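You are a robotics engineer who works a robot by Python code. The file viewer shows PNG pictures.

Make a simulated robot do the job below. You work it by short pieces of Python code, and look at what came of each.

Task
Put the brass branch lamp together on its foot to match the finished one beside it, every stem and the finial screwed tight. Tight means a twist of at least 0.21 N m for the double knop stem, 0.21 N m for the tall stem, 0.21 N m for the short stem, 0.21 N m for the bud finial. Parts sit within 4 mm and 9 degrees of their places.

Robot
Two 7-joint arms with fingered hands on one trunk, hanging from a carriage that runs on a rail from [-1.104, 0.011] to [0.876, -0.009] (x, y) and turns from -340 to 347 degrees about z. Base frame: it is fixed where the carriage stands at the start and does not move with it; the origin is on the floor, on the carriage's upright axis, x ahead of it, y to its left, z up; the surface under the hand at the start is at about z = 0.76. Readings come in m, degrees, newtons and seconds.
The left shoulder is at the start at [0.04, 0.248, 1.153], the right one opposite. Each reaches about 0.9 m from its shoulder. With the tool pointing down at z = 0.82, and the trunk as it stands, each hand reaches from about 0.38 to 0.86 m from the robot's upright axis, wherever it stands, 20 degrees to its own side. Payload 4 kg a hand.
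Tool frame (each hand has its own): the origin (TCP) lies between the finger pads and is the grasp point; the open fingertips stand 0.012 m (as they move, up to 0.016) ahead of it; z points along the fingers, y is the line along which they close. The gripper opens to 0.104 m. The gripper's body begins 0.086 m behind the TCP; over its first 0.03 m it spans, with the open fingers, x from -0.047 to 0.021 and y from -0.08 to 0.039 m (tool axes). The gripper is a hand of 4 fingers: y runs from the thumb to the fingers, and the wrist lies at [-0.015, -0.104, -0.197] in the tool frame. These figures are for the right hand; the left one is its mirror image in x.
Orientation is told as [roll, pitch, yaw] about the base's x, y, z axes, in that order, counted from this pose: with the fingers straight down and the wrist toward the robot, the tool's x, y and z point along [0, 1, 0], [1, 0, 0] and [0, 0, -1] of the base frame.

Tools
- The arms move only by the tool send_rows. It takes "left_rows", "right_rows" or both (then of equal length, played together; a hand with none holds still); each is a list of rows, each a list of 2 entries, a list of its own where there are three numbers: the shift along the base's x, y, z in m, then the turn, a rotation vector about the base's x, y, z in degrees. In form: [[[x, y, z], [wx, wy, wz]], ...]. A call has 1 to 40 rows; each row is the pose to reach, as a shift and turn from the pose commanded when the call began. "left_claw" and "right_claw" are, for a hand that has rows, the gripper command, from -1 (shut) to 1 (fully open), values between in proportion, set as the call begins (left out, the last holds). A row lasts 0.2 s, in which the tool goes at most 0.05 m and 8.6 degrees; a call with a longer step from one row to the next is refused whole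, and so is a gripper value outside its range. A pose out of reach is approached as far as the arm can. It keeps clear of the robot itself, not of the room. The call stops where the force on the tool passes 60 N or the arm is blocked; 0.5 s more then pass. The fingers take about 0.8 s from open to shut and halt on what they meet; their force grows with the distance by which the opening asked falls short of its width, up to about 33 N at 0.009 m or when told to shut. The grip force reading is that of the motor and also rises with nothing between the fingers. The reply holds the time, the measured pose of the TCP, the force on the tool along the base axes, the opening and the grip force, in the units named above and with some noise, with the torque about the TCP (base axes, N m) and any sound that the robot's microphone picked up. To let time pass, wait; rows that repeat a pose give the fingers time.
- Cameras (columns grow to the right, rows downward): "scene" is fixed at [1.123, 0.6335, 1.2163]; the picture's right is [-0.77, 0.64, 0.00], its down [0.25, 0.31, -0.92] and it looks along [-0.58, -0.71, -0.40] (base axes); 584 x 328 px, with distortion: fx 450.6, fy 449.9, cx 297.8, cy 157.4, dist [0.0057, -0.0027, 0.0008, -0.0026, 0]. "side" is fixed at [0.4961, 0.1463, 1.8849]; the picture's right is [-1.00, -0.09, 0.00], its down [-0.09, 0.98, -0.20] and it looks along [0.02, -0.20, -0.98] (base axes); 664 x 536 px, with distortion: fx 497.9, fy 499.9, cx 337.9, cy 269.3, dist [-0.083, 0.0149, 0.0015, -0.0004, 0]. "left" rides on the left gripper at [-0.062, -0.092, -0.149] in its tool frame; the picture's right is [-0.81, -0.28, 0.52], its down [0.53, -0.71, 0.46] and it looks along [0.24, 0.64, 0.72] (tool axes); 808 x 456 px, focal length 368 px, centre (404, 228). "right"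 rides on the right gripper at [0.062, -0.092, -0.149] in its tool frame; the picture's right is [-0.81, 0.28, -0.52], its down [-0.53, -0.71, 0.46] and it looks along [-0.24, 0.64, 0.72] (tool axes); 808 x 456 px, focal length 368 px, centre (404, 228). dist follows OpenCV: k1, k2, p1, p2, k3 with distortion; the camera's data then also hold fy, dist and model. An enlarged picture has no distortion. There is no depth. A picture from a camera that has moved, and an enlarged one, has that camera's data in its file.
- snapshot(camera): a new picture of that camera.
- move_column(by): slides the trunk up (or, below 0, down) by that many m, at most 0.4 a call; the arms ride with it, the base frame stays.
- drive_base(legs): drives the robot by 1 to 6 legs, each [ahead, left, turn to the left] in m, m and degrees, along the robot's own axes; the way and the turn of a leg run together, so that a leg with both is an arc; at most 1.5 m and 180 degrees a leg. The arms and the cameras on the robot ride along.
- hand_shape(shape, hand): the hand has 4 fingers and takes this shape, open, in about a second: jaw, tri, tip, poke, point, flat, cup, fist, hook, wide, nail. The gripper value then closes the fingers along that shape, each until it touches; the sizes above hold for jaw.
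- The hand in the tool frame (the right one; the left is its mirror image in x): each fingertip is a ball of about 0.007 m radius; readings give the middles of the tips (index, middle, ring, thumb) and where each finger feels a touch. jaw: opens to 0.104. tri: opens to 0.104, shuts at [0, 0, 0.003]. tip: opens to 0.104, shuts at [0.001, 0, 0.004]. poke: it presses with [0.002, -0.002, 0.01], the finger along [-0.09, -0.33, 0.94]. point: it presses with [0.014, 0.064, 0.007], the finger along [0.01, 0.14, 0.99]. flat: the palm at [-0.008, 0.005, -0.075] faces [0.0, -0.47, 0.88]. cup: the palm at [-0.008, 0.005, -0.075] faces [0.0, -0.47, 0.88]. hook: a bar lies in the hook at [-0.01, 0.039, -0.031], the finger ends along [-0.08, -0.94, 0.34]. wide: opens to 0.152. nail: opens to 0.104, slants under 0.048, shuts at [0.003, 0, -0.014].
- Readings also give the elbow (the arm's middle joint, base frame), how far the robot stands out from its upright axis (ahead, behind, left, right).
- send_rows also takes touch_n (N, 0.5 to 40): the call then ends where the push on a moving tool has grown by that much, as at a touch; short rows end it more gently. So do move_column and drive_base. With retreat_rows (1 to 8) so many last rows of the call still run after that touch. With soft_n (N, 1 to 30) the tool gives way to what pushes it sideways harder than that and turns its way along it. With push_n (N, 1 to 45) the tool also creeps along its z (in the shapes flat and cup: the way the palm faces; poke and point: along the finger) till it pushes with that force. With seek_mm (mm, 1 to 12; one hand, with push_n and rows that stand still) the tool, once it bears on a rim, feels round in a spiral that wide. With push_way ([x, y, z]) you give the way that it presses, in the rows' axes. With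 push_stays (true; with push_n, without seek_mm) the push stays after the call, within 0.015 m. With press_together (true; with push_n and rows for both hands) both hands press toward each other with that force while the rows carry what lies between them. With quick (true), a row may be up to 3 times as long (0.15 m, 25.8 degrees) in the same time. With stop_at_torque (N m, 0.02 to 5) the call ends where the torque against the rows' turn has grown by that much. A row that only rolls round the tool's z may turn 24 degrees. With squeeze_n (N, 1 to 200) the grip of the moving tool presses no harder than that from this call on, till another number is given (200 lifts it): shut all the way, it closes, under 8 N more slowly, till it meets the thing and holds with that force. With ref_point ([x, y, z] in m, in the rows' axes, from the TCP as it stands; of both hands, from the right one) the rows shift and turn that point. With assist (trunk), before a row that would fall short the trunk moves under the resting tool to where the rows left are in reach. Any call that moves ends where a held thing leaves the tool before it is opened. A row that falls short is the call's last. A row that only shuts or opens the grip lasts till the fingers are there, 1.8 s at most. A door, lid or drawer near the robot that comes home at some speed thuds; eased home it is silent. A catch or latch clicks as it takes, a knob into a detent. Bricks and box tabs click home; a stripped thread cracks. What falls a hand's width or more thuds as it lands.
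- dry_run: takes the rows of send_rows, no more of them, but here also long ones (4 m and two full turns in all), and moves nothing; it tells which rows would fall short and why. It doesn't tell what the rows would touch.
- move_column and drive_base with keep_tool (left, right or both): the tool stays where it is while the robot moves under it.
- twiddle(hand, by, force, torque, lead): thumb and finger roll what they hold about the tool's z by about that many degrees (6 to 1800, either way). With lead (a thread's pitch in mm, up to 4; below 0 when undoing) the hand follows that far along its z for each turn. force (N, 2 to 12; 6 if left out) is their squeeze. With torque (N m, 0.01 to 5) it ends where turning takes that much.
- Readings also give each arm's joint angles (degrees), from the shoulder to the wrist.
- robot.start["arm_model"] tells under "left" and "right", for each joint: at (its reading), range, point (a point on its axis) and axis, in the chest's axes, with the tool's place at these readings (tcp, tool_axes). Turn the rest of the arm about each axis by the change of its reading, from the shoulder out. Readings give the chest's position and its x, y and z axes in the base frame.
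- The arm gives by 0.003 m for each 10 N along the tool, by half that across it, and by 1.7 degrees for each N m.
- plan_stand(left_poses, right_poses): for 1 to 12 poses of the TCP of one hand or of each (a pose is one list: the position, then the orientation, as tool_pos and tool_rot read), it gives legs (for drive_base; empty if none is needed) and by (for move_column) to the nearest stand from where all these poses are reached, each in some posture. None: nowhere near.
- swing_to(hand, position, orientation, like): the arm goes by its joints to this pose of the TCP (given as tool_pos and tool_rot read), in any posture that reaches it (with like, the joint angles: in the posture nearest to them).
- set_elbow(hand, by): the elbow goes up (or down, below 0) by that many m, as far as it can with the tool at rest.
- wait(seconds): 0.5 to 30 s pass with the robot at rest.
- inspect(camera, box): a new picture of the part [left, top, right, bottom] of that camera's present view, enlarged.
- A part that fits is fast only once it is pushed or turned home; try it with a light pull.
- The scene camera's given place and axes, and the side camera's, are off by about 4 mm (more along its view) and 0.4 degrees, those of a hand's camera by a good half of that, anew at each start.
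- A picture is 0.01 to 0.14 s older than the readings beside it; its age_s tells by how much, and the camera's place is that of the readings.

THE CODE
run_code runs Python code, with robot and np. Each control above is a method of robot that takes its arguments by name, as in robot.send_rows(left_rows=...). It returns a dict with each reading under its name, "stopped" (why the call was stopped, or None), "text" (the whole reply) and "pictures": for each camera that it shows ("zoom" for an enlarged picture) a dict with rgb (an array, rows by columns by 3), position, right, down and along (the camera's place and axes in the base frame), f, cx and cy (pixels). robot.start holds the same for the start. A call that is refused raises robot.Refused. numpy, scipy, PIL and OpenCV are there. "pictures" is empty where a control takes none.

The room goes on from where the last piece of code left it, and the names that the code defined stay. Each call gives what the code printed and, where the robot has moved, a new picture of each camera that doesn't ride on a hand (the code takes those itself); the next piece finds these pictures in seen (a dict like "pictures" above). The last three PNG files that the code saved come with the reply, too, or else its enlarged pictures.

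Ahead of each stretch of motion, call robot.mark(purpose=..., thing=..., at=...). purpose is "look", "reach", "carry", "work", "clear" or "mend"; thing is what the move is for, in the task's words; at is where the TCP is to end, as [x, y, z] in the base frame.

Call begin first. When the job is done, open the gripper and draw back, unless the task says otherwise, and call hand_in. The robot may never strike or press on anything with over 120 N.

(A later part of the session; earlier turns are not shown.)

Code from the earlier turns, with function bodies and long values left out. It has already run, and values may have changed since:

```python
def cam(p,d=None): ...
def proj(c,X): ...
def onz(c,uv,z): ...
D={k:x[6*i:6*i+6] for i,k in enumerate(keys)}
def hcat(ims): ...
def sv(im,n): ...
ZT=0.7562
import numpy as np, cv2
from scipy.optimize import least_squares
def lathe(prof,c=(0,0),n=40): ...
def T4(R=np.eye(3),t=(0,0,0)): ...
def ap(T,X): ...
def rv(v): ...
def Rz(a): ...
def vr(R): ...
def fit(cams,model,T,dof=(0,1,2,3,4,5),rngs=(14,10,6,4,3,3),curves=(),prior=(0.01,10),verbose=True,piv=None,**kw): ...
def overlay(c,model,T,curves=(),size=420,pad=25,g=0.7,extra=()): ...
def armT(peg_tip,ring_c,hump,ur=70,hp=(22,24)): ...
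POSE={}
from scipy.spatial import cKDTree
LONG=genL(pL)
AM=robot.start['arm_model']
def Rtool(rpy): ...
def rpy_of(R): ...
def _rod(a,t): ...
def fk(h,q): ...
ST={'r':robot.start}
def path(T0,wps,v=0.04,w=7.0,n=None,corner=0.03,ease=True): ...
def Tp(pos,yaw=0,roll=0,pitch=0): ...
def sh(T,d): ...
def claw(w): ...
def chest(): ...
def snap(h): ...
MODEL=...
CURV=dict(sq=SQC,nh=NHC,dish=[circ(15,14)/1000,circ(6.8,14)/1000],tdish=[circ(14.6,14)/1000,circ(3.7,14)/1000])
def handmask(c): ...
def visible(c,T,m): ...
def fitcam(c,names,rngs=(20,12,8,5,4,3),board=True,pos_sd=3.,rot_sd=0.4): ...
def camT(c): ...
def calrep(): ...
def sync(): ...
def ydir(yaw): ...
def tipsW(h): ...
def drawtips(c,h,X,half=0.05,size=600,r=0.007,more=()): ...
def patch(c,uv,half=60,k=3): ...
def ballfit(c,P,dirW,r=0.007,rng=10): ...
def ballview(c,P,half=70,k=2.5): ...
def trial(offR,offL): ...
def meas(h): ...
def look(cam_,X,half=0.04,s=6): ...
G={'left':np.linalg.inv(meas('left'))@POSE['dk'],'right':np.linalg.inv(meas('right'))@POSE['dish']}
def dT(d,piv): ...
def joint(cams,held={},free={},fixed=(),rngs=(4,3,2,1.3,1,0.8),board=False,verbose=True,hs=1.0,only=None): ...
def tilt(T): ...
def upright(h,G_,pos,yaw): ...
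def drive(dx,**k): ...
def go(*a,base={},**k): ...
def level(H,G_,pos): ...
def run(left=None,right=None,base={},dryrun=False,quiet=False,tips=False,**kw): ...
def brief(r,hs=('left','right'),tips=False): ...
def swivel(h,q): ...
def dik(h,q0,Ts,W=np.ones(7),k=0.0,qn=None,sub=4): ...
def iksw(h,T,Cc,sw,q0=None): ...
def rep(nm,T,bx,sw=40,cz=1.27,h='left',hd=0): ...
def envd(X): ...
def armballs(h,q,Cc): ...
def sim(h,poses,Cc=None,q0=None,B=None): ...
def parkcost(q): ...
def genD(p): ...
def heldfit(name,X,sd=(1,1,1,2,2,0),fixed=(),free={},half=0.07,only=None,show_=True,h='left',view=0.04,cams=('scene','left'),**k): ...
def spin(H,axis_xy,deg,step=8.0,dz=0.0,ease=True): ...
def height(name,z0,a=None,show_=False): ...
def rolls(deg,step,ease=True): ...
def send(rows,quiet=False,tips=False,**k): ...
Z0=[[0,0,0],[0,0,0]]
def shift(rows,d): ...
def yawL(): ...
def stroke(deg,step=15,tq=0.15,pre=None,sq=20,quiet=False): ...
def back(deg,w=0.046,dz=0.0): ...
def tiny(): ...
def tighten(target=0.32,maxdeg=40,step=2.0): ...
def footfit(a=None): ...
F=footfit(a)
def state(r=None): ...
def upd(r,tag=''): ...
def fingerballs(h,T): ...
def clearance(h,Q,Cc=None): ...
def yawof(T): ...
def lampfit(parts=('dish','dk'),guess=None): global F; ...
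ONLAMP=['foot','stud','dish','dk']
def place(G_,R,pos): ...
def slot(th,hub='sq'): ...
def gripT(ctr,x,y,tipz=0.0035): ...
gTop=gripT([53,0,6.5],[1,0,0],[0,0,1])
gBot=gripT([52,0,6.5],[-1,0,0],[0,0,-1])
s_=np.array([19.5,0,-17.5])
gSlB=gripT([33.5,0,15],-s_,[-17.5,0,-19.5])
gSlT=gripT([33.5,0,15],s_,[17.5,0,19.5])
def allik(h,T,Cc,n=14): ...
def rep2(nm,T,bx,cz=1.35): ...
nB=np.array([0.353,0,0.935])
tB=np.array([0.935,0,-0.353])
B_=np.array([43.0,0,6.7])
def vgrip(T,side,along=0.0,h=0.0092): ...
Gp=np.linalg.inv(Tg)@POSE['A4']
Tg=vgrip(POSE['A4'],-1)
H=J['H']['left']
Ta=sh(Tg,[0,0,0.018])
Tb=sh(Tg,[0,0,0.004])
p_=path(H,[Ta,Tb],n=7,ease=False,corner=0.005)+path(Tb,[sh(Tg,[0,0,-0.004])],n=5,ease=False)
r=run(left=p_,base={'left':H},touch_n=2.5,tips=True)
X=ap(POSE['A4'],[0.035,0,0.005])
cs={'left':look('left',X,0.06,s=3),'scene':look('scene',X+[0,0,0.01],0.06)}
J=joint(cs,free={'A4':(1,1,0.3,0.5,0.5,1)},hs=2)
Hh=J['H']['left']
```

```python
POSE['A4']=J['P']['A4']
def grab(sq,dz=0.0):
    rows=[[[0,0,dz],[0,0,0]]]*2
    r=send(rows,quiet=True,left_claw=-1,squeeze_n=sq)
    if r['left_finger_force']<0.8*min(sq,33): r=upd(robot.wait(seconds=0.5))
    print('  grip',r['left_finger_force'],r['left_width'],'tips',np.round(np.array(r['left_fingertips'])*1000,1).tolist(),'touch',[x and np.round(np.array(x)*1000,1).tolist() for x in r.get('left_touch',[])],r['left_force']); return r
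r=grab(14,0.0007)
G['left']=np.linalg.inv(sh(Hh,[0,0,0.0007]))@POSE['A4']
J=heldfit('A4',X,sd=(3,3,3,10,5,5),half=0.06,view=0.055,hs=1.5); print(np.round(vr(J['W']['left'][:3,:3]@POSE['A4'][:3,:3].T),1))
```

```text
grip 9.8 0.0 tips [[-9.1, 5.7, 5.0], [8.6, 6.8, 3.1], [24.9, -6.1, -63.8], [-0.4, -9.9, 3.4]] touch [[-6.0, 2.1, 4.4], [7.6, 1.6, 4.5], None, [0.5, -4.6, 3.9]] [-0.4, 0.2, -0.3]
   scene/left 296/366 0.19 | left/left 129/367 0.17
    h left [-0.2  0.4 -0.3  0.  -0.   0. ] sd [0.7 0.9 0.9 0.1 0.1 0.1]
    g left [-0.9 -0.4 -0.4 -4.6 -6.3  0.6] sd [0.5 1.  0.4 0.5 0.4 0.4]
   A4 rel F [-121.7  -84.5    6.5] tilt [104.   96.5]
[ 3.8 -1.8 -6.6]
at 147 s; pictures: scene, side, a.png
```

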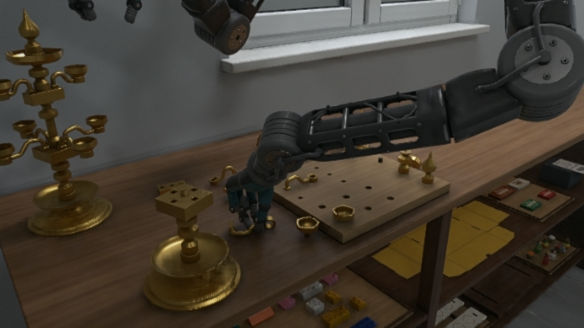

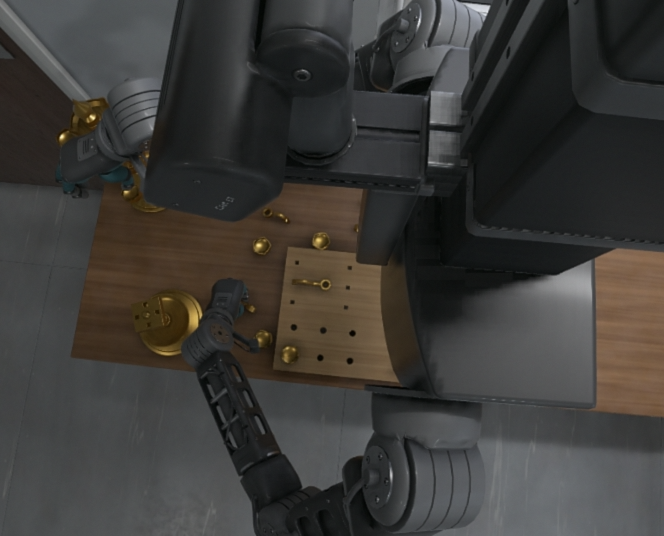

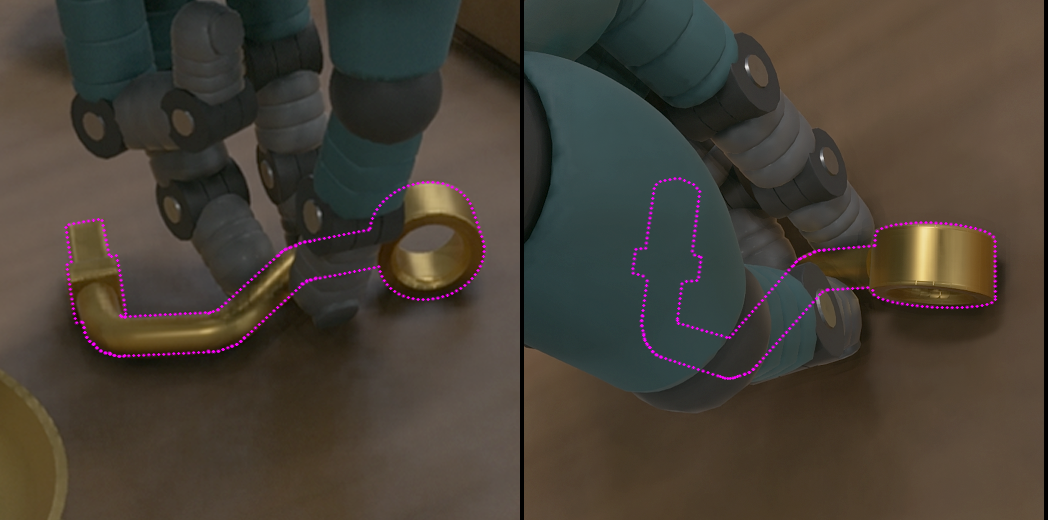

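```python
G['left']=J['G']['left']; H=J['H']['left']
def hubfit(name='sq',cams=('scene','side')):
    T=POSE[name]; cs=[look(c,T[:3,3]+[0,0,0.012],0.055) for c in cams]
    T2=fit(cs,MODEL[name],T,curves=CURV[name],rngs=(10,6,4,3),prior=(0.002,3)); print('  hub rel F',np.round((T2[:3,3]-F)*1000,1),'yaw %.1f'%yawof(T2),'tilt',tilt(T2)); return T2,cs
POSE['sq'],_=hubfit()
def jpath(h,Ta,Tb,qa,qb,n,Cc=None):
    """orientation by joint interpolation, position straight"""
    Cc=chest() if Cc is None else Cc; out=[]
    for t in np.linspace(0,1,n+1)[1:]:
        R=(Cc@fk(h,qa+(qb-qa)*t)[0])[:3,:3]; out.append(T4(R,Ta[:3,3]+(Tb[:3,3]-Ta[:3,3])*t))
    return out
S=slot(109); Tpre=place(G['left'],S[:3,:3],S[:3,3]+[0,0,0.032])
T1=sh(H,[0,0,0.06]); T2=sh(Tpre,-0.04*Tpre[:3,2]+[0,0,0.02])
qa=iksw('left',T1,chest(),52,ST['r']['left_joint angles'])[0]; qb=iksw('left',T2,chest(),40,[10,31,-62,103,-44,-60,-70])[0]; print(qa,qb)
mid=jpath('left',T1,T2,qa,qb,4)[:-1]
p_=path(H,[T1]+mid+[T2,Tpre],v=0.03,w=7); Q=sim('left',p_); print(np.round(Q[::4]))
print([np.round((ap(T@G['left'],[0,0,-0.018])-F)*1000).tolist() for T in p_[::3]])
ok=run(left=p_,base={'left':H},dryrun=True); tiny()
```

```text
fit ['486/501 med 0.41', '395/432 med 0.99'] sd [0.06 0.09 0.06 0.14 0.13 0.17]
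  hub rel F [ -0.4  -1.  129.5] yaw 20.0 tilt [-0.   0.3]
[ 23.3231  32.7933 -61.6465  99.4444  60.0378 -52.756  -41.4717] [ 10.086   36.436  -64.3129 117.7681 -36.8745 -66.3961 -69.6138]
  sim left [ 40.  40. -92. 111. -26. -71. -50.] e 0.000 sw 70 min j2 31 elb [0.57 0.43 1.14] {'table': (0.039, 'knuckle', 0)}
[[ 25.  31. -67.  91.  63. -46. -46.]
 [ 29.  35. -68. 104.  51. -54. -38.]
 [ 32.  37. -74. 113.  32. -62. -39.]
 [ 35.  38. -80. 119.  12. -69. -43.]
 [ 37.  40. -88. 120. -10. -74. -48.]
 [ 39.  41. -93. 115. -27. -75. -51.]]
[[-129.0, -101.0, 19.0], [-126.0, -97.0, 70.0], [-115.0, -81.0, 95.0], [-104.0, -64.0, 114.0], [-90.0, -46.0, 132.0], [-74.0, -26.0, 150.0], [-53.0, -2.0, 171.0], [-16.0, 16.0, 167.0]]
23 rows: every row is in reach
at 147 s; pictures: scene, side, t.png
```

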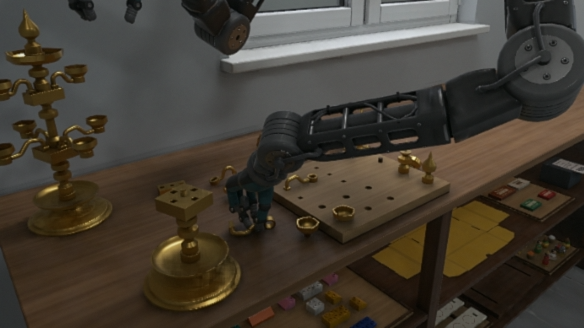

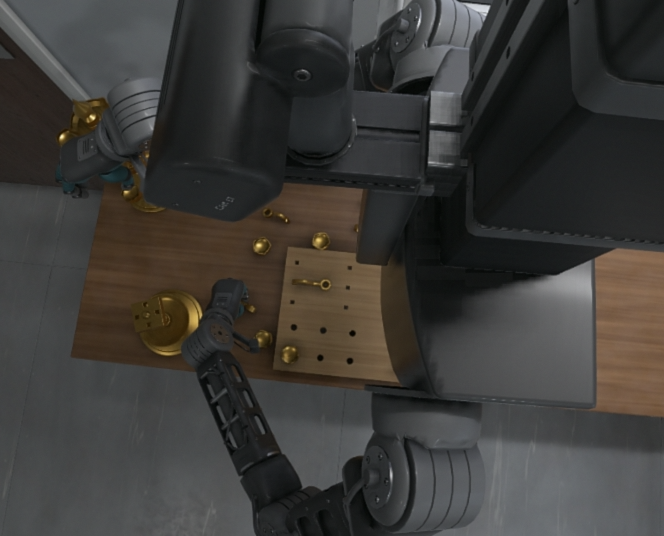

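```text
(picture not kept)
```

```python
def armrep(J,th,hub='sq',h='left'):
    P0=POSE[hub]; POSE[hub]=J['P'].get(hub,P0); S=slot(th,hub); POSE[hub]=P0
    W=J['W'][h]; E=np.linalg.inv(S)@W
    print('   peg tip in slot frame',np.round(ap(E,[0,0,-0.0173])*1000,1),'rot',np.round(vr(E[:3,:3]),1)); return S
robot.mark(purpose='carry',thing='first long arm',at=Tpre[:3,3].tolist())
r=run(left=p_,base={'left':H},tips=True)
X=ap(Tpre@G['left'],[0.025,0,-0.01])
J=heldfit('A4',X,sd=(3,3,3,8,8,8),free={'sq':(0.3,0.3,0.2,0.3,0.3,0.5)},half=0.075,view=0.07,hs=2,cams=('scene','left','side'),rngs=(9,6,4,3,2,1.3,1,0.8)); S=armrep(J,109)
```

```text
left rows 23 err mm [-0.5 -2.4 -0.9] deg [ 0.3 -0.3  0.2]
t=151.9  {'left joints allow a turn': [70.0, -200.0], 'stands out': [0.592, 0.094, 0.497, 0.38], 'chest position': [0.3635, -0.0038, 1.3528], 'stops so far': 2}
  left tool_pos=[0.8588,0.1321,0.9483] tool_rot=[102.7,62.1,-62.4] force=[-0.2,0.3,0.3] torque=[0.03,0.01,0.0] width=0.0 finger_force=13.7 shape=tri fingertips=[[-0.0092,0.0,0.003],[0.0098,0.0059,0.0032],[0.0242,-0.0044,-0.0663],[0.0015,-0.0016,0.0011]] joint angles=[39.7,39.8,-92.6,111.4,-26.5,-72.4,-50.3] elbow=[0.5722,0.4243,1.1441]
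   scene/left 39/368 0.23 | scene/sq 416/458 0.09 | left/left 0/361 -1.00 | left/sq 0/441 -1.00 | side/left 77/351 0.14 | side/sq 358/521 0.31
    h left [ 1.4  0.4  0.  -0.   0.   0. ] sd [1.7 1.7 1.7 0.1 0.1 0.1]
    g left [-0.4 -3.3 -0.   4.2  3.9  5. ] sd [1.7 1.7 1.7 0.9 0.4 0.4]
    p sq [ 0.  -0.1  0.  -0.1 -0.   0.1] sd [0.1 0.1 0.1 0.2 0.2 0.2]
   A4 rel F [ -1.9  16.3 181.9] tilt [2.1 4.9]
   peg tip in slot frame [-4.6 -3.4 15.2] rot [3.8 3.7 5.2]
at 152 s; pictures: scene, side, a.png
```

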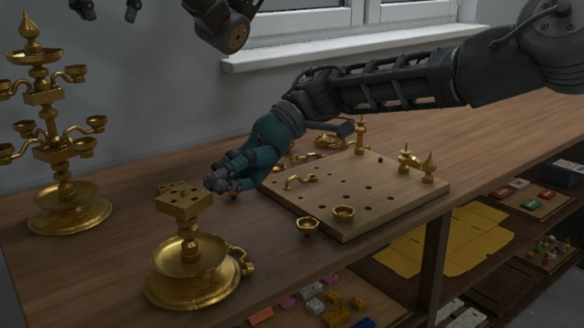

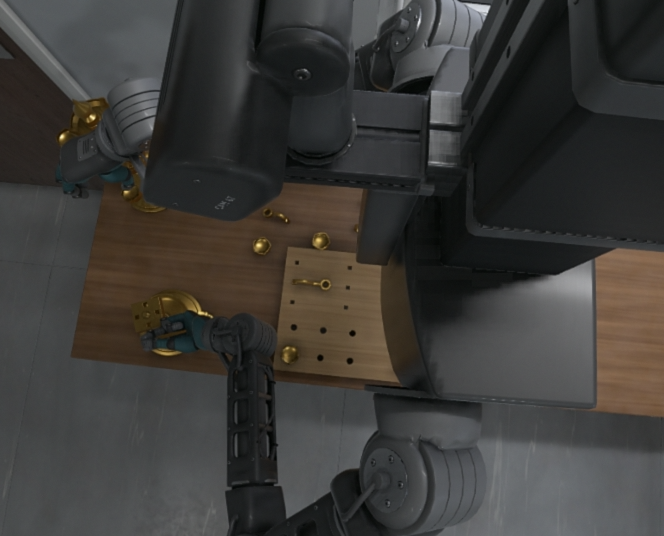

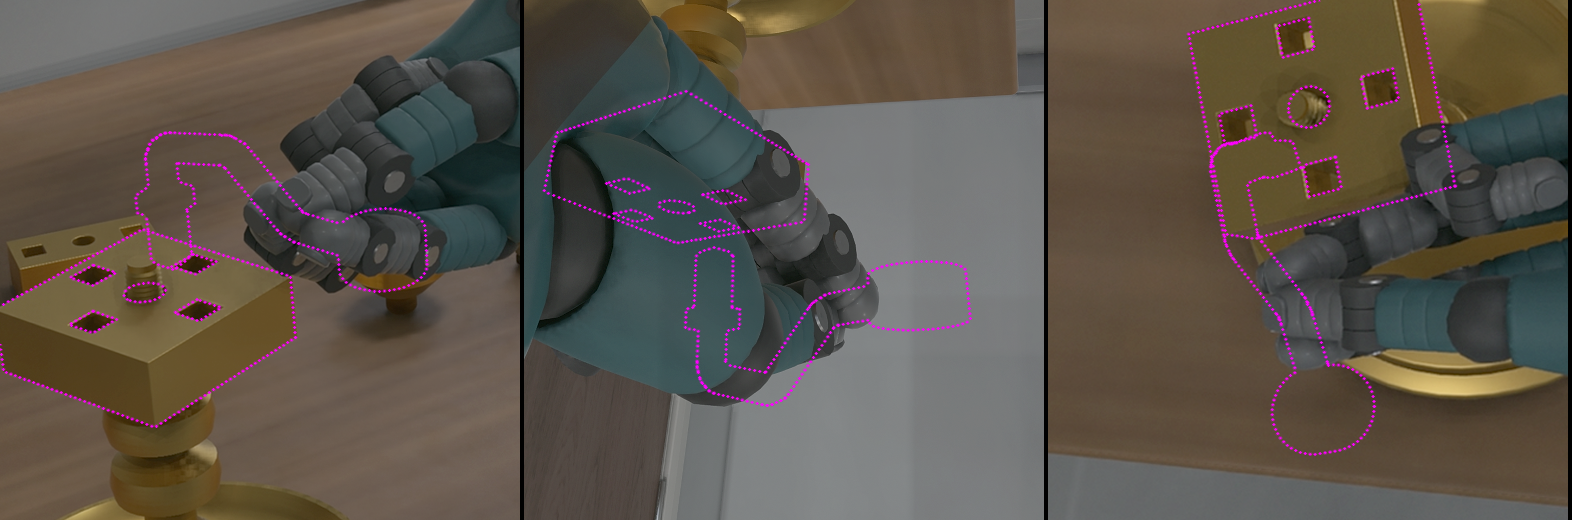

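```python
print([l for l in r['text'].split('\n') if not l.startswith(('left_','right_'))])
Xd=onz(cam(seen['scene'],D['S']),(240,260),ZT+0.01); print(Xd)
a=look('scene',Xd,0.075); c2=look('right',Xd,0.075); t=look('side',Xd,0.075)
sv(hcat([drawtips(c,None,Xd,0.07,size=560) for c in (a,c2,t)]),'a.png')
```

```text
['clock: 151.9', "left joints allow a turn about the tool's z of: [70.0, -200.0]", 'trunk travel left (down, up): [-0.473, 0.29]', 'robot x, y, heading: [0.3615, -0.0032, 0.4]', 'stands out: [0.592, 0.094, 0.497, 0.38]', 'chest position: [0.3635, -0.0038, 1.3528]', 'chest axes: [[1.0, 0.0071, 0.0001], [-0.0071, 1.0, 0.0], [-0.0001, 0.0, 1.0]]', 'stops so far: 2']
[0.8103 0.094  0.7662]
at 152 s; pictures: a.png
```

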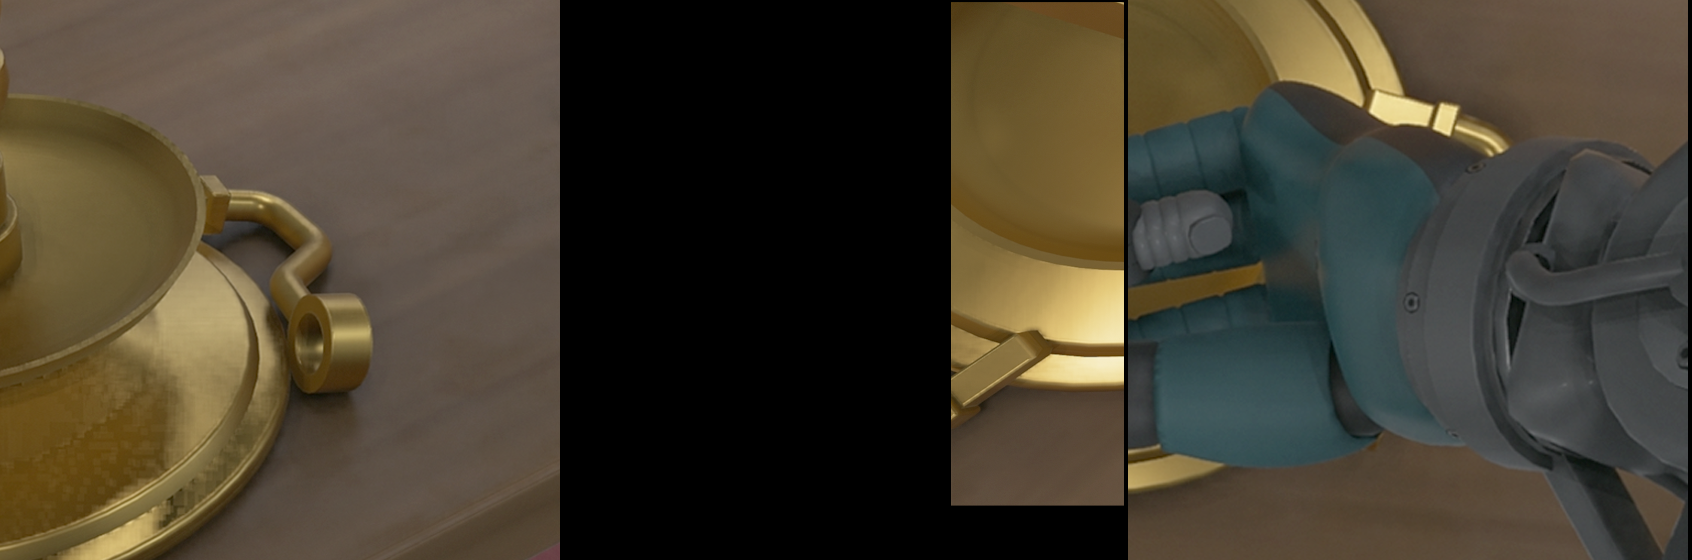

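```python
def pix(c,X,half,size,uv):
    z=(np.asarray(X)-c['pos'])@c['R'][2]; k=size/(2*half*c['f']/z); return proj(c,X)+(np.array(uv)-size/2)/k
ring=onz(a,pix(a,Xd,0.07,560,(330,342)),ZT+0.0113); hump=onz(a,pix(a,Xd,0.07,560,(318,245)),ZT+0.0045); tip=onz(t,pix(t,Xd,0.07,560,(1372-1128,103)),ZT+0.012)
T=armT(tip,ring,hump); T=fit([a,t],LONG,T,rngs=(14,10,6,4,3),prior=(0.003,5)); print(T[:3].T); POSE['A4']=T
for nm,p in (('peg tip',[0,0,-17]),('collar',[0,0,3]),('corner',[1,0,18]),('hump',[23,0,24]),('bend',[43,0,7]),('ring',[70,0,7])):
    w=ap(T,np.array(p)/1000); print(nm,np.round(w,4),'h %.1f'%((w[2]-ZT)*1000),'radius %.0f'%(np.linalg.norm(w[:2]-F[:2])*1000))
print(footfit()-F)
sv(hcat([overlay(a,LONG,T),overlay(t,LONG,T)]),'a.png')
```

```text
fit ['265/316 med 0.48', '70/291 med 1.00'] sd [0.12 0.18 0.16 0.23 0.6  0.17]
[[ 0.1776  0.9833  0.0406]
 [ 0.3314 -0.0209 -0.9433]
 [-0.9266  0.181  -0.3295]
 [ 0.8098  0.0543  0.7673]]
peg tip [0.8256 0.0513 0.7729] h 16.7 radius 67
collar [0.807  0.0549 0.7663] h 10.1 radius 83
corner [0.7933 0.0586 0.7614] h 5.2 radius 96
hump [0.7917 0.0813 0.7603] h 4.1 radius 95
bend [0.811  0.0979 0.7667] h 10.5 radius 79
ring [0.8158 0.1244 0.7678] h 11.6 radius 85
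[0.0001 0.0004 0.    ]
at 152 s; pictures: a.png
```

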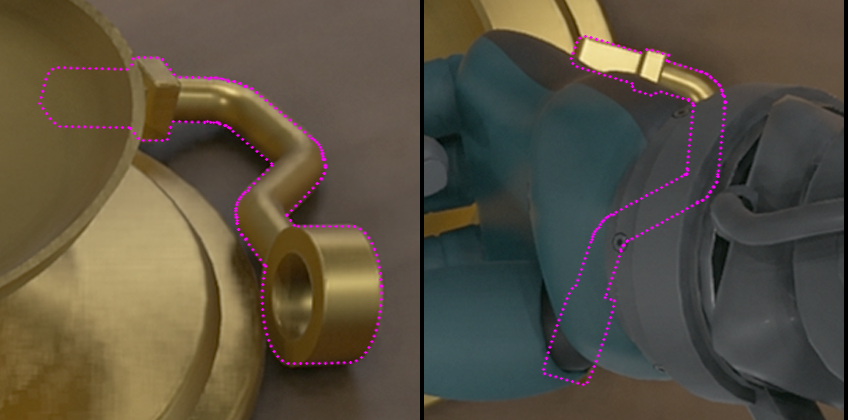

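```python
def dense(model,step=0.004):
    from scipy.spatial import ConvexHull
    out=[]
    for V in model:
        try: hl=ConvexHull(V)
        except Exception: out.append(V); continue
        for s_ in hl.simplices:
            A,B,C_=V[s_]; n=int(max(np.linalg.norm(B-A),np.linalg.norm(C_-A))/step)+1
            u,v=np.meshgrid(np.arange(n+1)/n,np.arange(n+1)/n); m=u+v<=1.0001; out.append(A+u[m][:,None]*(B-A)+v[m][:,None]*(C_-A))
    P=np.vstack(out); _,i=np.unique(np.round(P/(step*0.6)).astype(int),axis=0,return_index=True); return P[i]
DEN={}
def cloud(n):
    if n not in DEN:
        m=MODEL[n] if n!='foot' else lathe([(75,0),(75,4),(68,4),(67,8),(45,15),(25,25),(26,35),(20,41)])
        DEN[n]=dense(m)
    return ap(POSE[n],DEN[n])
def handballs(T,w=0.02):
    """left hand, tri shape, opening w"""
    y=w/2+0.007; B=[]
    def seg(pts,rs,nm):
        for (a,b),(r0,r1) in zip(zip(pts[:-1],pts[1:]),zip(rs[:-1],rs[1:])):
            for t in np.linspace(0,1,4): B.append((np.array(a)*(1-t)+np.array(b)*t,r0*(1-t)+r1*t,nm))
    for x,nm in ((-0.0087,'index'),(0.0087,'middle')): seg([(x,y,0.004),(x,y+0.013,-0.009),(x*1.2,0.6*y+0.032,-0.033),(x*1.2,0.03,-0.075)],[0.0078,0.0085,0.0095,0.010],nm)
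    seg([(0,-y,0.003),(0,-y-0.008,-0.014),(0,-0.6*y-0.024,-0.05),(0,-0.042,-0.085)],[0.0078,0.009,0.012,0.017],'thumb')
    seg([(0.025,-0.006,-0.06),(0.025,0.0,-0.04),(0.027,0.025,-0.033),(0.028,0.025,-0.075)],[0.008,0.009,0.0095,0.01],'ring')
    for p,r_,n in (([0.015,-0.07,-0.15],0.045,'cuff'),([0.012,-0.025,-0.115],0.037,'palm'),([0.028,0.012,-0.09],0.02,'palm'),([-0.004,0.012,-0.09],0.02,'palm'),([-0.062,-0.095,-0.153],0.022,'cam'),([0.015,-0.104,-0.197],0.058,'wrist')): B.append((np.array(p),r_,n))
    return ap(T,np.array([b[0] for b in B])),np.array([b[1] for b in B]),[b[2] for b in B]
def near(Ts,w=0.02,skip=(),lim=0.015,held=None):
    res={}
    for n in POSE:
        if n in skip or n in('stud',) or n not in MODEL: continue
        tr=cKDTree(cloud(n))
        for i,T in enumerate(Ts):
            X,R_,nm=handballs(T,w)
            if held:
                if held[0] not in DEN: cloud(held[0])
                Y=ap(T@held[1],DEN[held[0]][::3]); X=np.vstack([X,Y]); R_=np.r_[R_,np.zeros(len(Y))]; nm=nm+['held']*len(Y)
            d=tr.query(X)[0]-R_; j=d.argmin()
            if d[j]<lim and (n not in res or d[j]*1000<res[n][0]): res[n]=(round(d[j]*1000,1),nm[j],i)
    print('  near',res); return res
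T=POSE['A4']; U,W=T[:3,0],T[:3,2]; c=ap(T,[0,0,0.0115]); psi=np.degrees(np.arctan2(-U[1],-U[0]))
R=Rtool([0,0,psi]); R=rv(R[:,1]*-17)@R; print(psi,R[:,2],R[:,0])
if R[0,2]<0: R=rv(R[:,1]*34)@R
Tg=T4(R,np.array([c[0],c[1],ZT+0.0115])-0.0035*R[:,2]); print(ap(Tg,[[-0.0087,0.016,0.004],[0.0087,0.016,0.004],[0,-0.016,0.003]])-[0,0,ZT])
near([Tg],0.02,lim=0.03)
H=meas('left'); T1=sh(H,-0.05*H[:3,2]+[0,0,0.01]); T2=sh(Tg,-0.085*Tg[:3,2]); T3=sh(Tg,-0.03*Tg[:3,2])
qa=np.array(ST['r']['left_joint angles']); qb=iksw('left',T2,chest(),55,[25,33,-65,95,62,-50,-45])[0]
p_=path(H,[T1]+jpath('left',T1,T2,qa,qb,4)[:-1]+[T2,T3],v=0.035,w=7.5); Q=sim('left',p_); near(p_,0.02,lim=0.02); ok=run(left=p_,dryrun=True); tiny()
```

```text
-100.23788388368705 [-0.2877  0.052  -0.9563] [ 0.9411 -0.17   -0.2924]
[[0.7883 0.0421 0.0085]
 [0.8047 0.0392 0.0136]
 [0.8019 0.0722 0.012 ]]
  near {'A4': (np.float64(1.1), 'thumb', 0), 'dish': (np.float64(15.8), 'ring', 0), 'foot': (np.float64(5.3), 'thumb', 0)}
  sim left [ 29.  37. -69.  91.  70. -39. -70.] e 0.000 sw 64 min j2 37 elb [0.55 0.42 1.12] {}
  near {'sq': (np.float64(8.3), 'middle', 0)}
20 rows: every row is in reach
at 152 s; pictures: scene, side, t.png
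```

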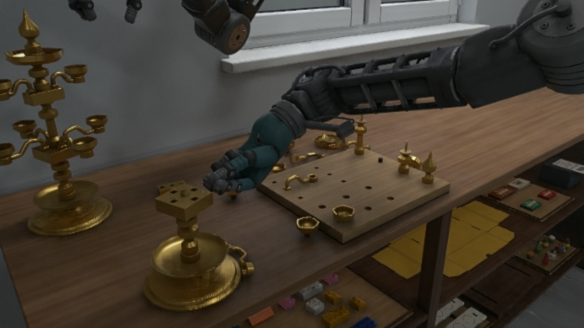

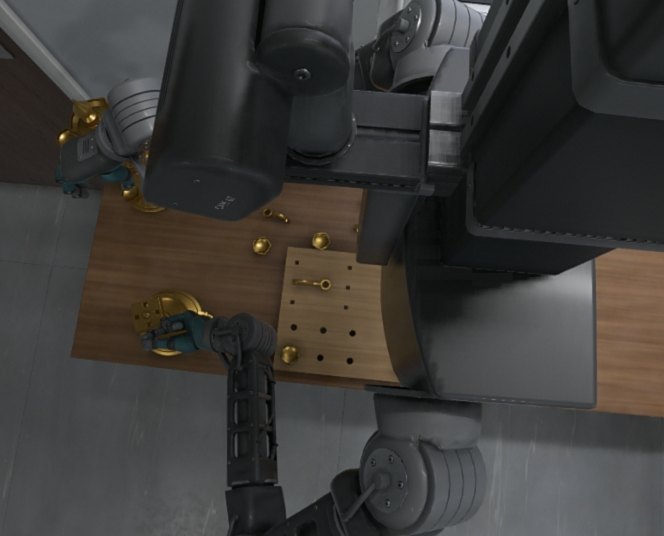

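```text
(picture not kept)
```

```python
c=ap(T,[0,0,0.009]); Tg=T4(R,np.array([c[0],c[1],ZT+0.012])-0.0035*R[:,2]); T2=sh(Tg,-0.085*Tg[:3,2]); T3=sh(Tg,-0.03*Tg[:3,2])
p_=path(H,[T1]+jpath('left',T1,T2,qa,qb,4)[:-1]+[T2,T3],v=0.035,w=7.5)
robot.mark(purpose='mend',thing='dropped long arm',at=Tg[:3,3].tolist())
r=run(left=p_,left_claw=claw(0.021))
def prefit(name,X,sd=(1,1,0.3,0.5,0.5,1),fixed=(),half=0.06,cams=('left','scene'),hs=3,**k):
    cs={c:look(c,X,half,s={'left':3}.get(c,6)) for c in cams}
    J=joint(cs,free={name:sd},fixed=fixed,hs=hs,rngs=(7,5,3,2,1.3,1),**k); POSE[name]=J['P'][name]
    sv(hcat([drawtips(J['C'][c],'left',X+[0,0,0.008],half,size=420,more=[(MODEL[name],POSE[name],CURV.get(name,()))]) for c in cs]),'a.png'); return J
J=prefit('A4',ap(T,[0.03,0,0.005]),fixed=['dish'],cams=('left','scene','side'))
```

```text
left rows 20 err mm [ 1.3  0.3 -0.8] deg [-0.3 -0.  -0.2]
t=156.2  {'left joints allow a turn': [190.0, -90.0], 'stands out': [0.591, 0.094, 0.499, 0.38], 'chest position': [0.3633, -0.0038, 1.353], 'stops so far': 2}
  left tool_pos=[0.7921,0.0575,0.8032] tool_rot=[17.1,-0.3,-100.4] force=[-0.2,-0.4,0.0] torque=[0.01,0.03,0.01] width=0.0213 finger_force=0.1 joint angles=[29.2,36.7,-67.6,91.6,70.4,-40.2,-70.4] elbow=[0.5451,0.4194,1.1167]
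   left/A4 322/366 0.19 | scene/A4 283/334 0.16 | side/A4 0/413 -1.00
    h left [ 1.6  2.1  0.4 -0.1  0.   0.1] sd [0.5 0.5 0.7 0.1 0.1 0.1]
    p A4 [-0.1  0.2 -0.   0.2 -0.  -0.2] sd [0.2 0.4 0.3 0.2 0.3 0.2]
at 156 s; pictures: scene, side, a.png
```

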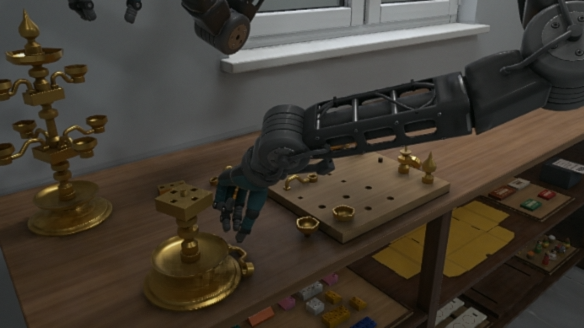

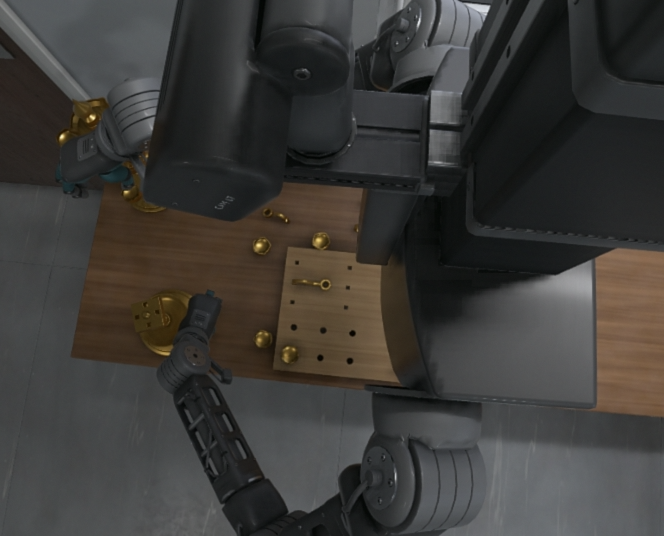

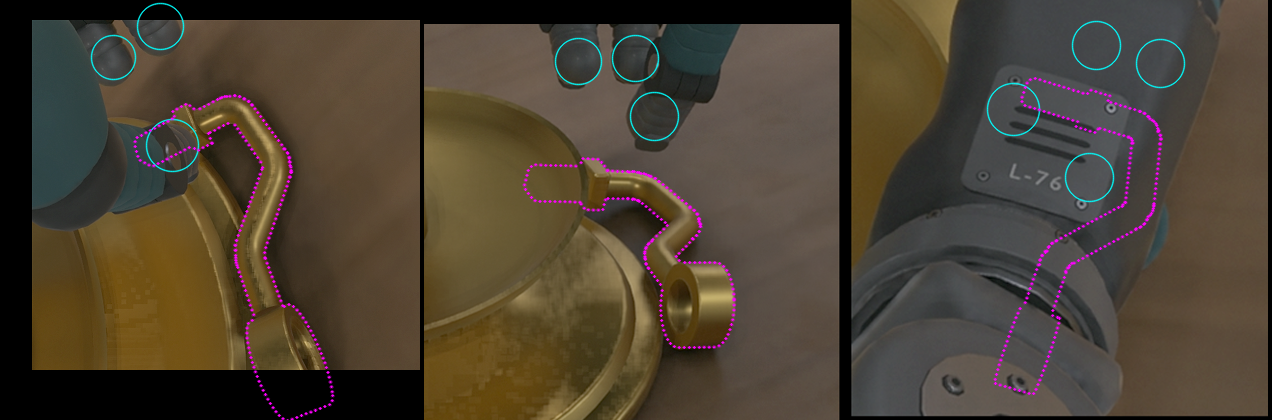

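```python
H=J['H']['left']
p_=path(H,[sh(Tg,-0.016*Tg[:3,2]),Tg],n=9,ease=False,corner=0.005)
r=run(left=p_,base={'left':H},touch_n=2.5,quiet=True); print(r['stopped'],(meas('left')[:3,3]-Tg[:3,3])*1000,r.get('left_touch'))
if np.linalg.norm(meas('left')[:3,3]-Tg[:3,3])<0.005:
    r=grab(4,0.0005 if r['stopped'] else 0)
    H=meas('left'); r=run(left=path(H,[sh(H,[-0.057,-0.020,0])],v=0.012),tips=True)
    T=sh(POSE['A4'],[-0.057,-0.020,-0.002]); X=ap(T,[0.03,0,0.005]); a=look('scene',X,0.07); c1=look('left',X,0.08,s=3)
    sv(hcat([drawtips(c,None,X,0.07,size=450,more=[(LONG,T,())]) for c in (a,c1)]),'a.png')
```

```text
None [-3.2741 -0.8491  0.3529] None
  grip 4.0 0.0038 tips [[-8.4, 5.2, 2.8], [8.6, 8.9, 3.3], [24.8, -7.0, -61.2], [0.3, -12.1, 2.8]] touch [[-6.4, -0.2, 6.9], [9.5, 4.2, 4.3], None, [3.1, -6.7, 2.6]] [-0.6, -0.5, -0.1]
   left rows 8 err mm [-0.7 -2.4  0.7] deg [-0. -0. -0.]
t=162.1  {'left joints allow a turn': [200.0, -80.0], 'stands out': [0.591, 0.094, 0.491, 0.38], 'chest position': [0.3633, -0.0039, 1.353], 'stops so far': 2}
  left tool_pos=[0.7384,0.0326,0.7766] tool_rot=[17.1,0.1,-100.2] force=[0.2,-0.3,0.4] torque=[0.02,-0.01,0.01] width=0.0017 finger_force=3.1 shape=tri fingertips=[[-0.0088,0.0044,0.0037],[0.0089,0.0095,0.0052],[0.0245,-0.0062,-0.0625],[-0.0002,-0.0107,0.0021]] touch=[None,[0.0095,0.0033,0.0041],None,[0.0022,-0.0065,0.0052]] joint angles=[23.4,35.5,-69.7,94.7,58.8,-36.6,-62.7] elbow=[0.5232,0.4131,1.0972]
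at 162 s; pictures: scene, side, a.png
```

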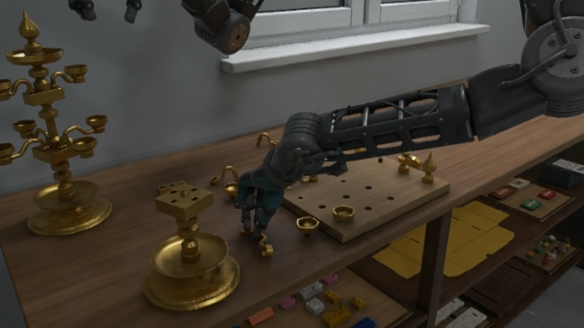

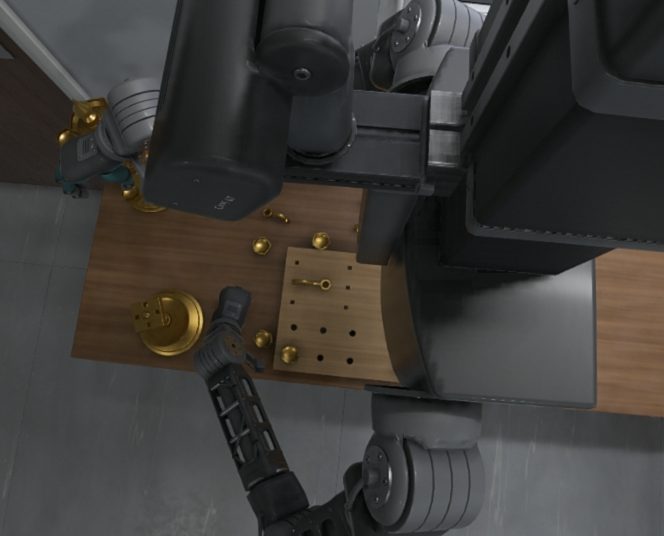

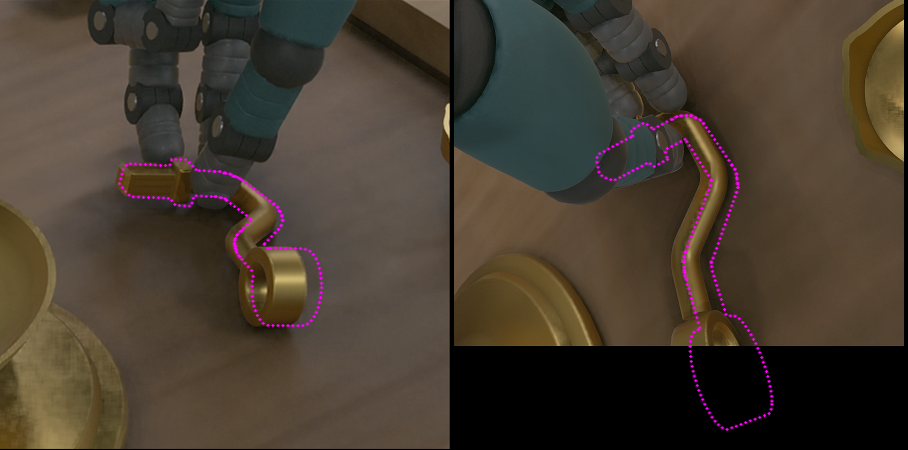

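```python
r=send([Z0],quiet=True,left_claw=claw(0.021))
a=look('scene',X,0.07); c1=look('left',X,0.09,s=3)
T0=T4(Rz(-4)@rv(T[:3,0]*-9)@T[:3,:3],T[:3,3]+[0,0,-0.001]); POSE['A4']=T0
J=joint({'scene':a,'left':c1},free={'A4':(3,3,2,8,8,8)},hs=2,rngs=(8,6,4,3,2,1.3,1)); POSE['A4']=J['P']['A4']; print(POSE['A4'][:3].T)
sv(hcat([overlay(J['C'][k],LONG,POSE['A4']) for k in ('scene','left')]),'a.png')
Tg=vgrip(POSE['A4'],-1); print(Tg[:3,3],rpy_of(Tg[:3,:3])); near([Tg],0.026)
Gp=np.linalg.inv(Tg)@POSE['A4']
for th in (289,199):
    Tq=place(Gp,slot(th)[:3,:3],slot(th)[:3,3]); rep2('place %d'%th,Tq,0.364); near([Tq,sh(Tq,[0,0,0.03])],0.02)
```

```text
scene/A4 276/332 0.21 | left/A4 284/328 0.17
    h left [ 1.2  1.7 -1.3  0.   0.   0. ] sd [0.8 1.  0.9 0.1 0.1 0.1]
    p A4 [ 1.  -0.3 -1.1  6.  16.9  2.2] sd [0.7 1.  0.8 0.2 0.5 0.1]
[[ 0.2295  0.9704  0.0748]
 [ 0.192   0.0302 -0.9809]
 [-0.9542  0.2395 -0.1794]
 [ 0.7537  0.0343  0.7632]]
[0.7557 0.0786 0.7689] [  0.       0.     -34.9294]
  near {'A4': (np.float64(7.9), 'index', 0)}
place 289 bx 0.364 tcp [0.905 0.015 0.913] z [0.9  0.41 0.18]
      [ 33.  -7. -77.  57. 149.  96.  87.] sw 40 elb [0.58 0.18 1.09] wr [ 0.73 -0.12  0.97] {}
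      [ 33.  -7. -77.  57. -31. -96. -93.] sw 40 elb [0.58 0.18 1.09] wr [ 0.73 -0.12  0.97] {}
      [ 27.  -9. -67.  57. -42. -92. -97.] sw 28 elb [0.56 0.17 1.07] wr [ 0.73 -0.12  0.97] {}
  near {'sq': (np.float64(3.8), 'index', 1)}
place 199 bx 0.364 tcp [0.825 0.059 0.913] z [ 0.41 -0.9   0.18]
      [ -6.  31. -31. 101.  75. -22. 100.] sw 40 elb [0.4  0.4  1.06] wr [0.69 0.23 0.97] {}
      [  -6.   31.  -31.  101. -105.   22.  -80.] sw 40 elb [0.4  0.4  1.06] wr [0.69 0.23 0.97] {}
      [  17.   48.  -65.  101.    5.   -2. -169.] sw 71 elb [0.49 0.47 1.13] wr [0.69 0.23 0.97] {}
  near {'sq': (np.float64(3.7), 'index', 1)}
at 163 s; pictures: scene, side, a.png
```

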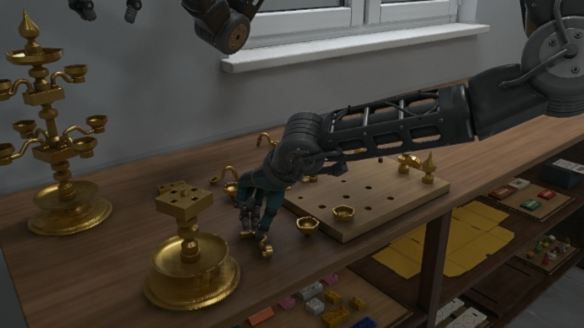

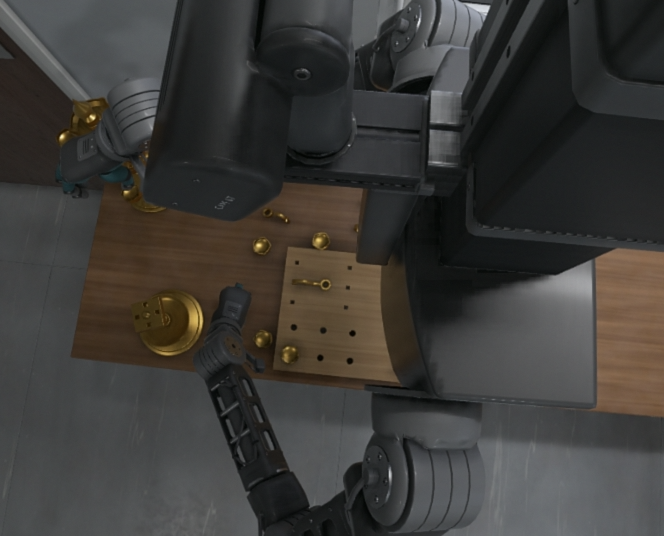

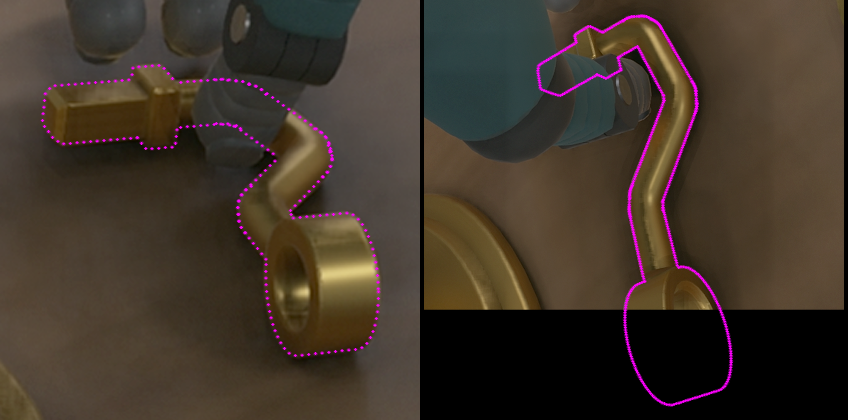

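```python
H=J['H']['left']; p_=path(H,[sh(H,-0.028*H[:3,2]),sh(Tg,[0,0,0.035]),sh(Tg,[0,0,0.024])],v=0.025,corner=0.015); near(p_,0.026,lim=0.008); sim('left',p_)
robot.mark(purpose='reach',thing='dropped long arm',at=Tg[:3,3].tolist())
r=run(left=p_,base={'left':H},left_claw=claw(0.024),quiet=True)
X=ap(POSE['A4'],[0.035,0,0.005]); J=prefit('A4',X)
Tg=vgrip(POSE['A4'],-1); H=J['H']['left']; Tb=sh(Tg,[0,0,0.004])
p_=path(H,[sh(Tg,[0,0,0.017]),Tb],n=5,ease=False,corner=0.004)+path(Tb,[sh(Tg,[0,0,-0.004])],n=5,ease=False)
r=run(left=p_,base={'left':H},touch_n=2.5,quiet=True); print(r['stopped'],(meas('left')[:3,3]-Tg[:3,3])*1000,r.get('left_touch'))
J=prefit('A4',X,hs=2); Hh=J['H']['left']; print('tips in arm frame',np.round(ap(np.linalg.inv(POSE['A4'])@Hh,np.array(r['left_fingertips']))*1000,1).tolist(),'TCP h',Hh[2,3]-ZT,(Hh[:3,3]-Tg[:3,3])*1000)
```

```text
near {'A4': (np.float64(6.3), 'thumb', 0)}
  sim left [ -3.  26. -40. 104.  13. -48.   8.] e 0.000 sw 30 min j2 26 elb [0.41 0.37 1.05] {'table': (0.038, 'knuckle', 0)}
   left/A4 294/388 0.19 | scene/A4 253/329 0.31
    h left [ 1.5  1.3 -1.  -0.   0.   0. ] sd [0.5 0.4 0.8 0.1 0.1 0.1]
    p A4 [ 1.   1.1 -0.2  0.7 -0.5  0.2] sd [0.3 0.4 0.3 0.3 0.4 0.2]
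stopped in row 10 (left hand): the force on the tool changed by as much as was asked; the commanded pose now lies on the row's line, as far along as the tool got [-1.9928 -1.3011 -0.2   ] [None, None, None, [-0.0044, -0.0226, 0.0123]]
   left/A4 293/386 0.16 | scene/A4 177/332 0.23
    h left [ 1.7  0.9 -0.5  0.  -0.   0. ] sd [0.6 0.4 0.7 0.1 0.1 0.1]
    p A4 [-0.5 -0.6  0.1 -0.3  0.1  0.1] sd [0.4 0.4 0.3 0.3 0.4 0.2]
tips in arm frame [[28.6, 2.0, -5.3], [44.5, 4.8, -11.8], [74.0, -53.9, -5.0], [51.8, -2.8, 25.9]] TCP h 0.011955625497769629 [-0.2956 -0.392  -0.7444]
at 169 s; pictures: scene, side, a.png
```

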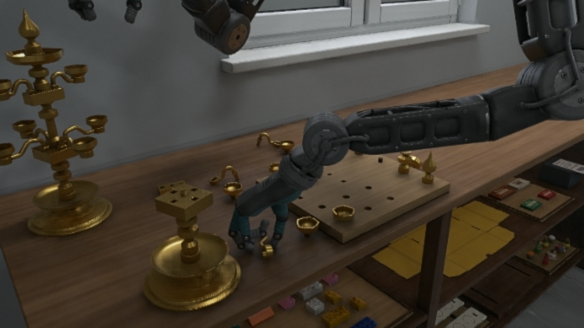

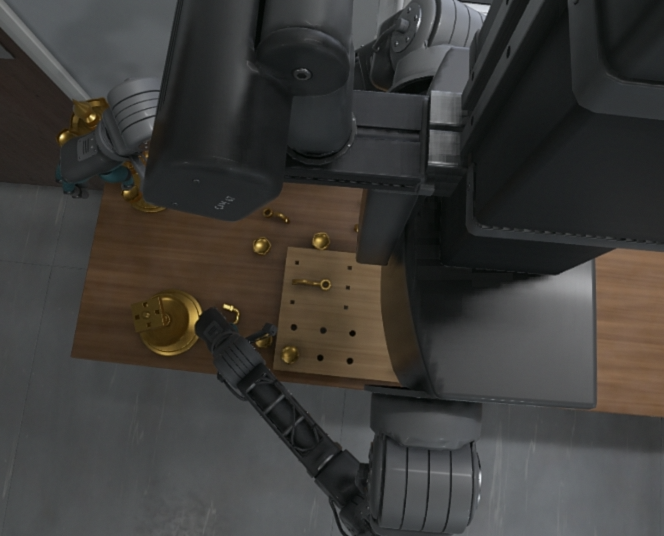

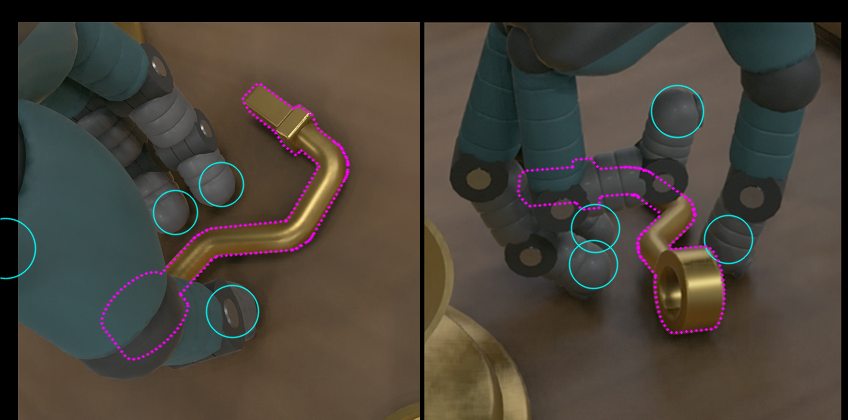

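```python
r=grab(5,0.0005)
G['left']=np.linalg.inv(sh(Hh,[0,0,0.0005]))@POSE['A4']
def gfit(name,X=None,sd=(2,2,2,6,6,6),cams=('scene','left'),rngs=(6,4,3,2,1.3,1,0.8),**k):
    G0=G['left']; X=ap(meas('left')@G0,np.mean(np.vstack(MODEL[name]),0)) if X is None else X
    k.setdefault('half',0.07); k.setdefault('view',0.06); k.setdefault('hs',2)
    J=heldfit(name,X,sd=sd,cams=cams,rngs=rngs,**k); G['left']=J['G']['left']
    print('   in-hand change: deg',np.round(vr(G['left'][:3,:3]@G0[:3,:3].T),1),'tips',np.round(np.array(ST['r']['left_fingertips'])[[0,1,3]]*1000,1).tolist(),'touch',[x and np.round(np.array(x)*1000,1).tolist() for x in ST['r'].get('left_touch',[])],ST['r']['left_finger_force']); return J
J=gfit('A4',verbose=False)
robot.mark(purpose='carry',thing='first long arm',at=(slot(199)[:3,3]).tolist())
H=meas('left'); r=run(left=path(H,[sh(H,[0,0,0.02])],v=0.008),quiet=True); print(r['stopped'])
J=gfit('A4',verbose=False)
r=upd(robot.wait(seconds=2)); J=gfit('A4')
```

```text
grip 5.0 0.0024 tips [[-8.6, 8.0, 4.3], [9.0, 7.9, 4.2], [25.6, -7.2, -61.1], [0.4, -9.4, 3.5]] touch [[-7.0, 3.1, 4.7], [6.6, 2.7, 4.4], None, [0.4, -3.2, 2.4]] [0.5, 0.8, -0.1]
   A4 rel F [-133.6  -44.1    6.9] tilt [-100.9  126.8]
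   in-hand change: deg [ 0.1 -0.2  0.5] tips [[-8.6, 8.0, 4.3], [9.0, 7.9, 4.2], [0.4, -9.4, 3.5]] touch [[-7.0, 3.1, 4.7], [6.6, 2.7, 4.4], None, [0.4, -3.2, 2.4]] 5.0
None
   A4 rel F [-131.9  -43.8   20.4] tilt [-99.5 123.9]
   in-hand change: deg [ 3.8  6.1 -1.6] tips [[-8.6, 8.0, 4.3], [9.0, 7.9, 4.2], [0.4, -9.4, 3.5]] touch [[-7.0, 3.1, 5.4], [7.0, 3.0, 2.6], None, [0.0, -3.7, 3.2]] 5.2
   scene/left 100/288 0.11 | left/left 258/377 0.17
    h left [ 0.2  0.5 -1.1  0.  -0.   0. ] sd [1.  1.3 1.2 0.1 0.1 0.1]
    g left [ 0.3  1.6  0.6 -0.9  0.9 -2.5] sd [0.2 0.7 0.3 0.7 0.2 0.3]
   A4 rel F [-132.5  -43.7   18.4] tilt [-100.2  123.8]
   in-hand change: deg [0.3 2.7 0.7] tips [[-9.7, 7.6, 3.8], [9.0, 7.9, 4.2], [0.1, -10.0, 2.8]] touch [[-7.0, 3.2, 5.1], [6.7, 2.8, 3.6], None, [-0.5, -3.8, 3.6]] 5.0
at 175 s; pictures: scene, side, a.png
```

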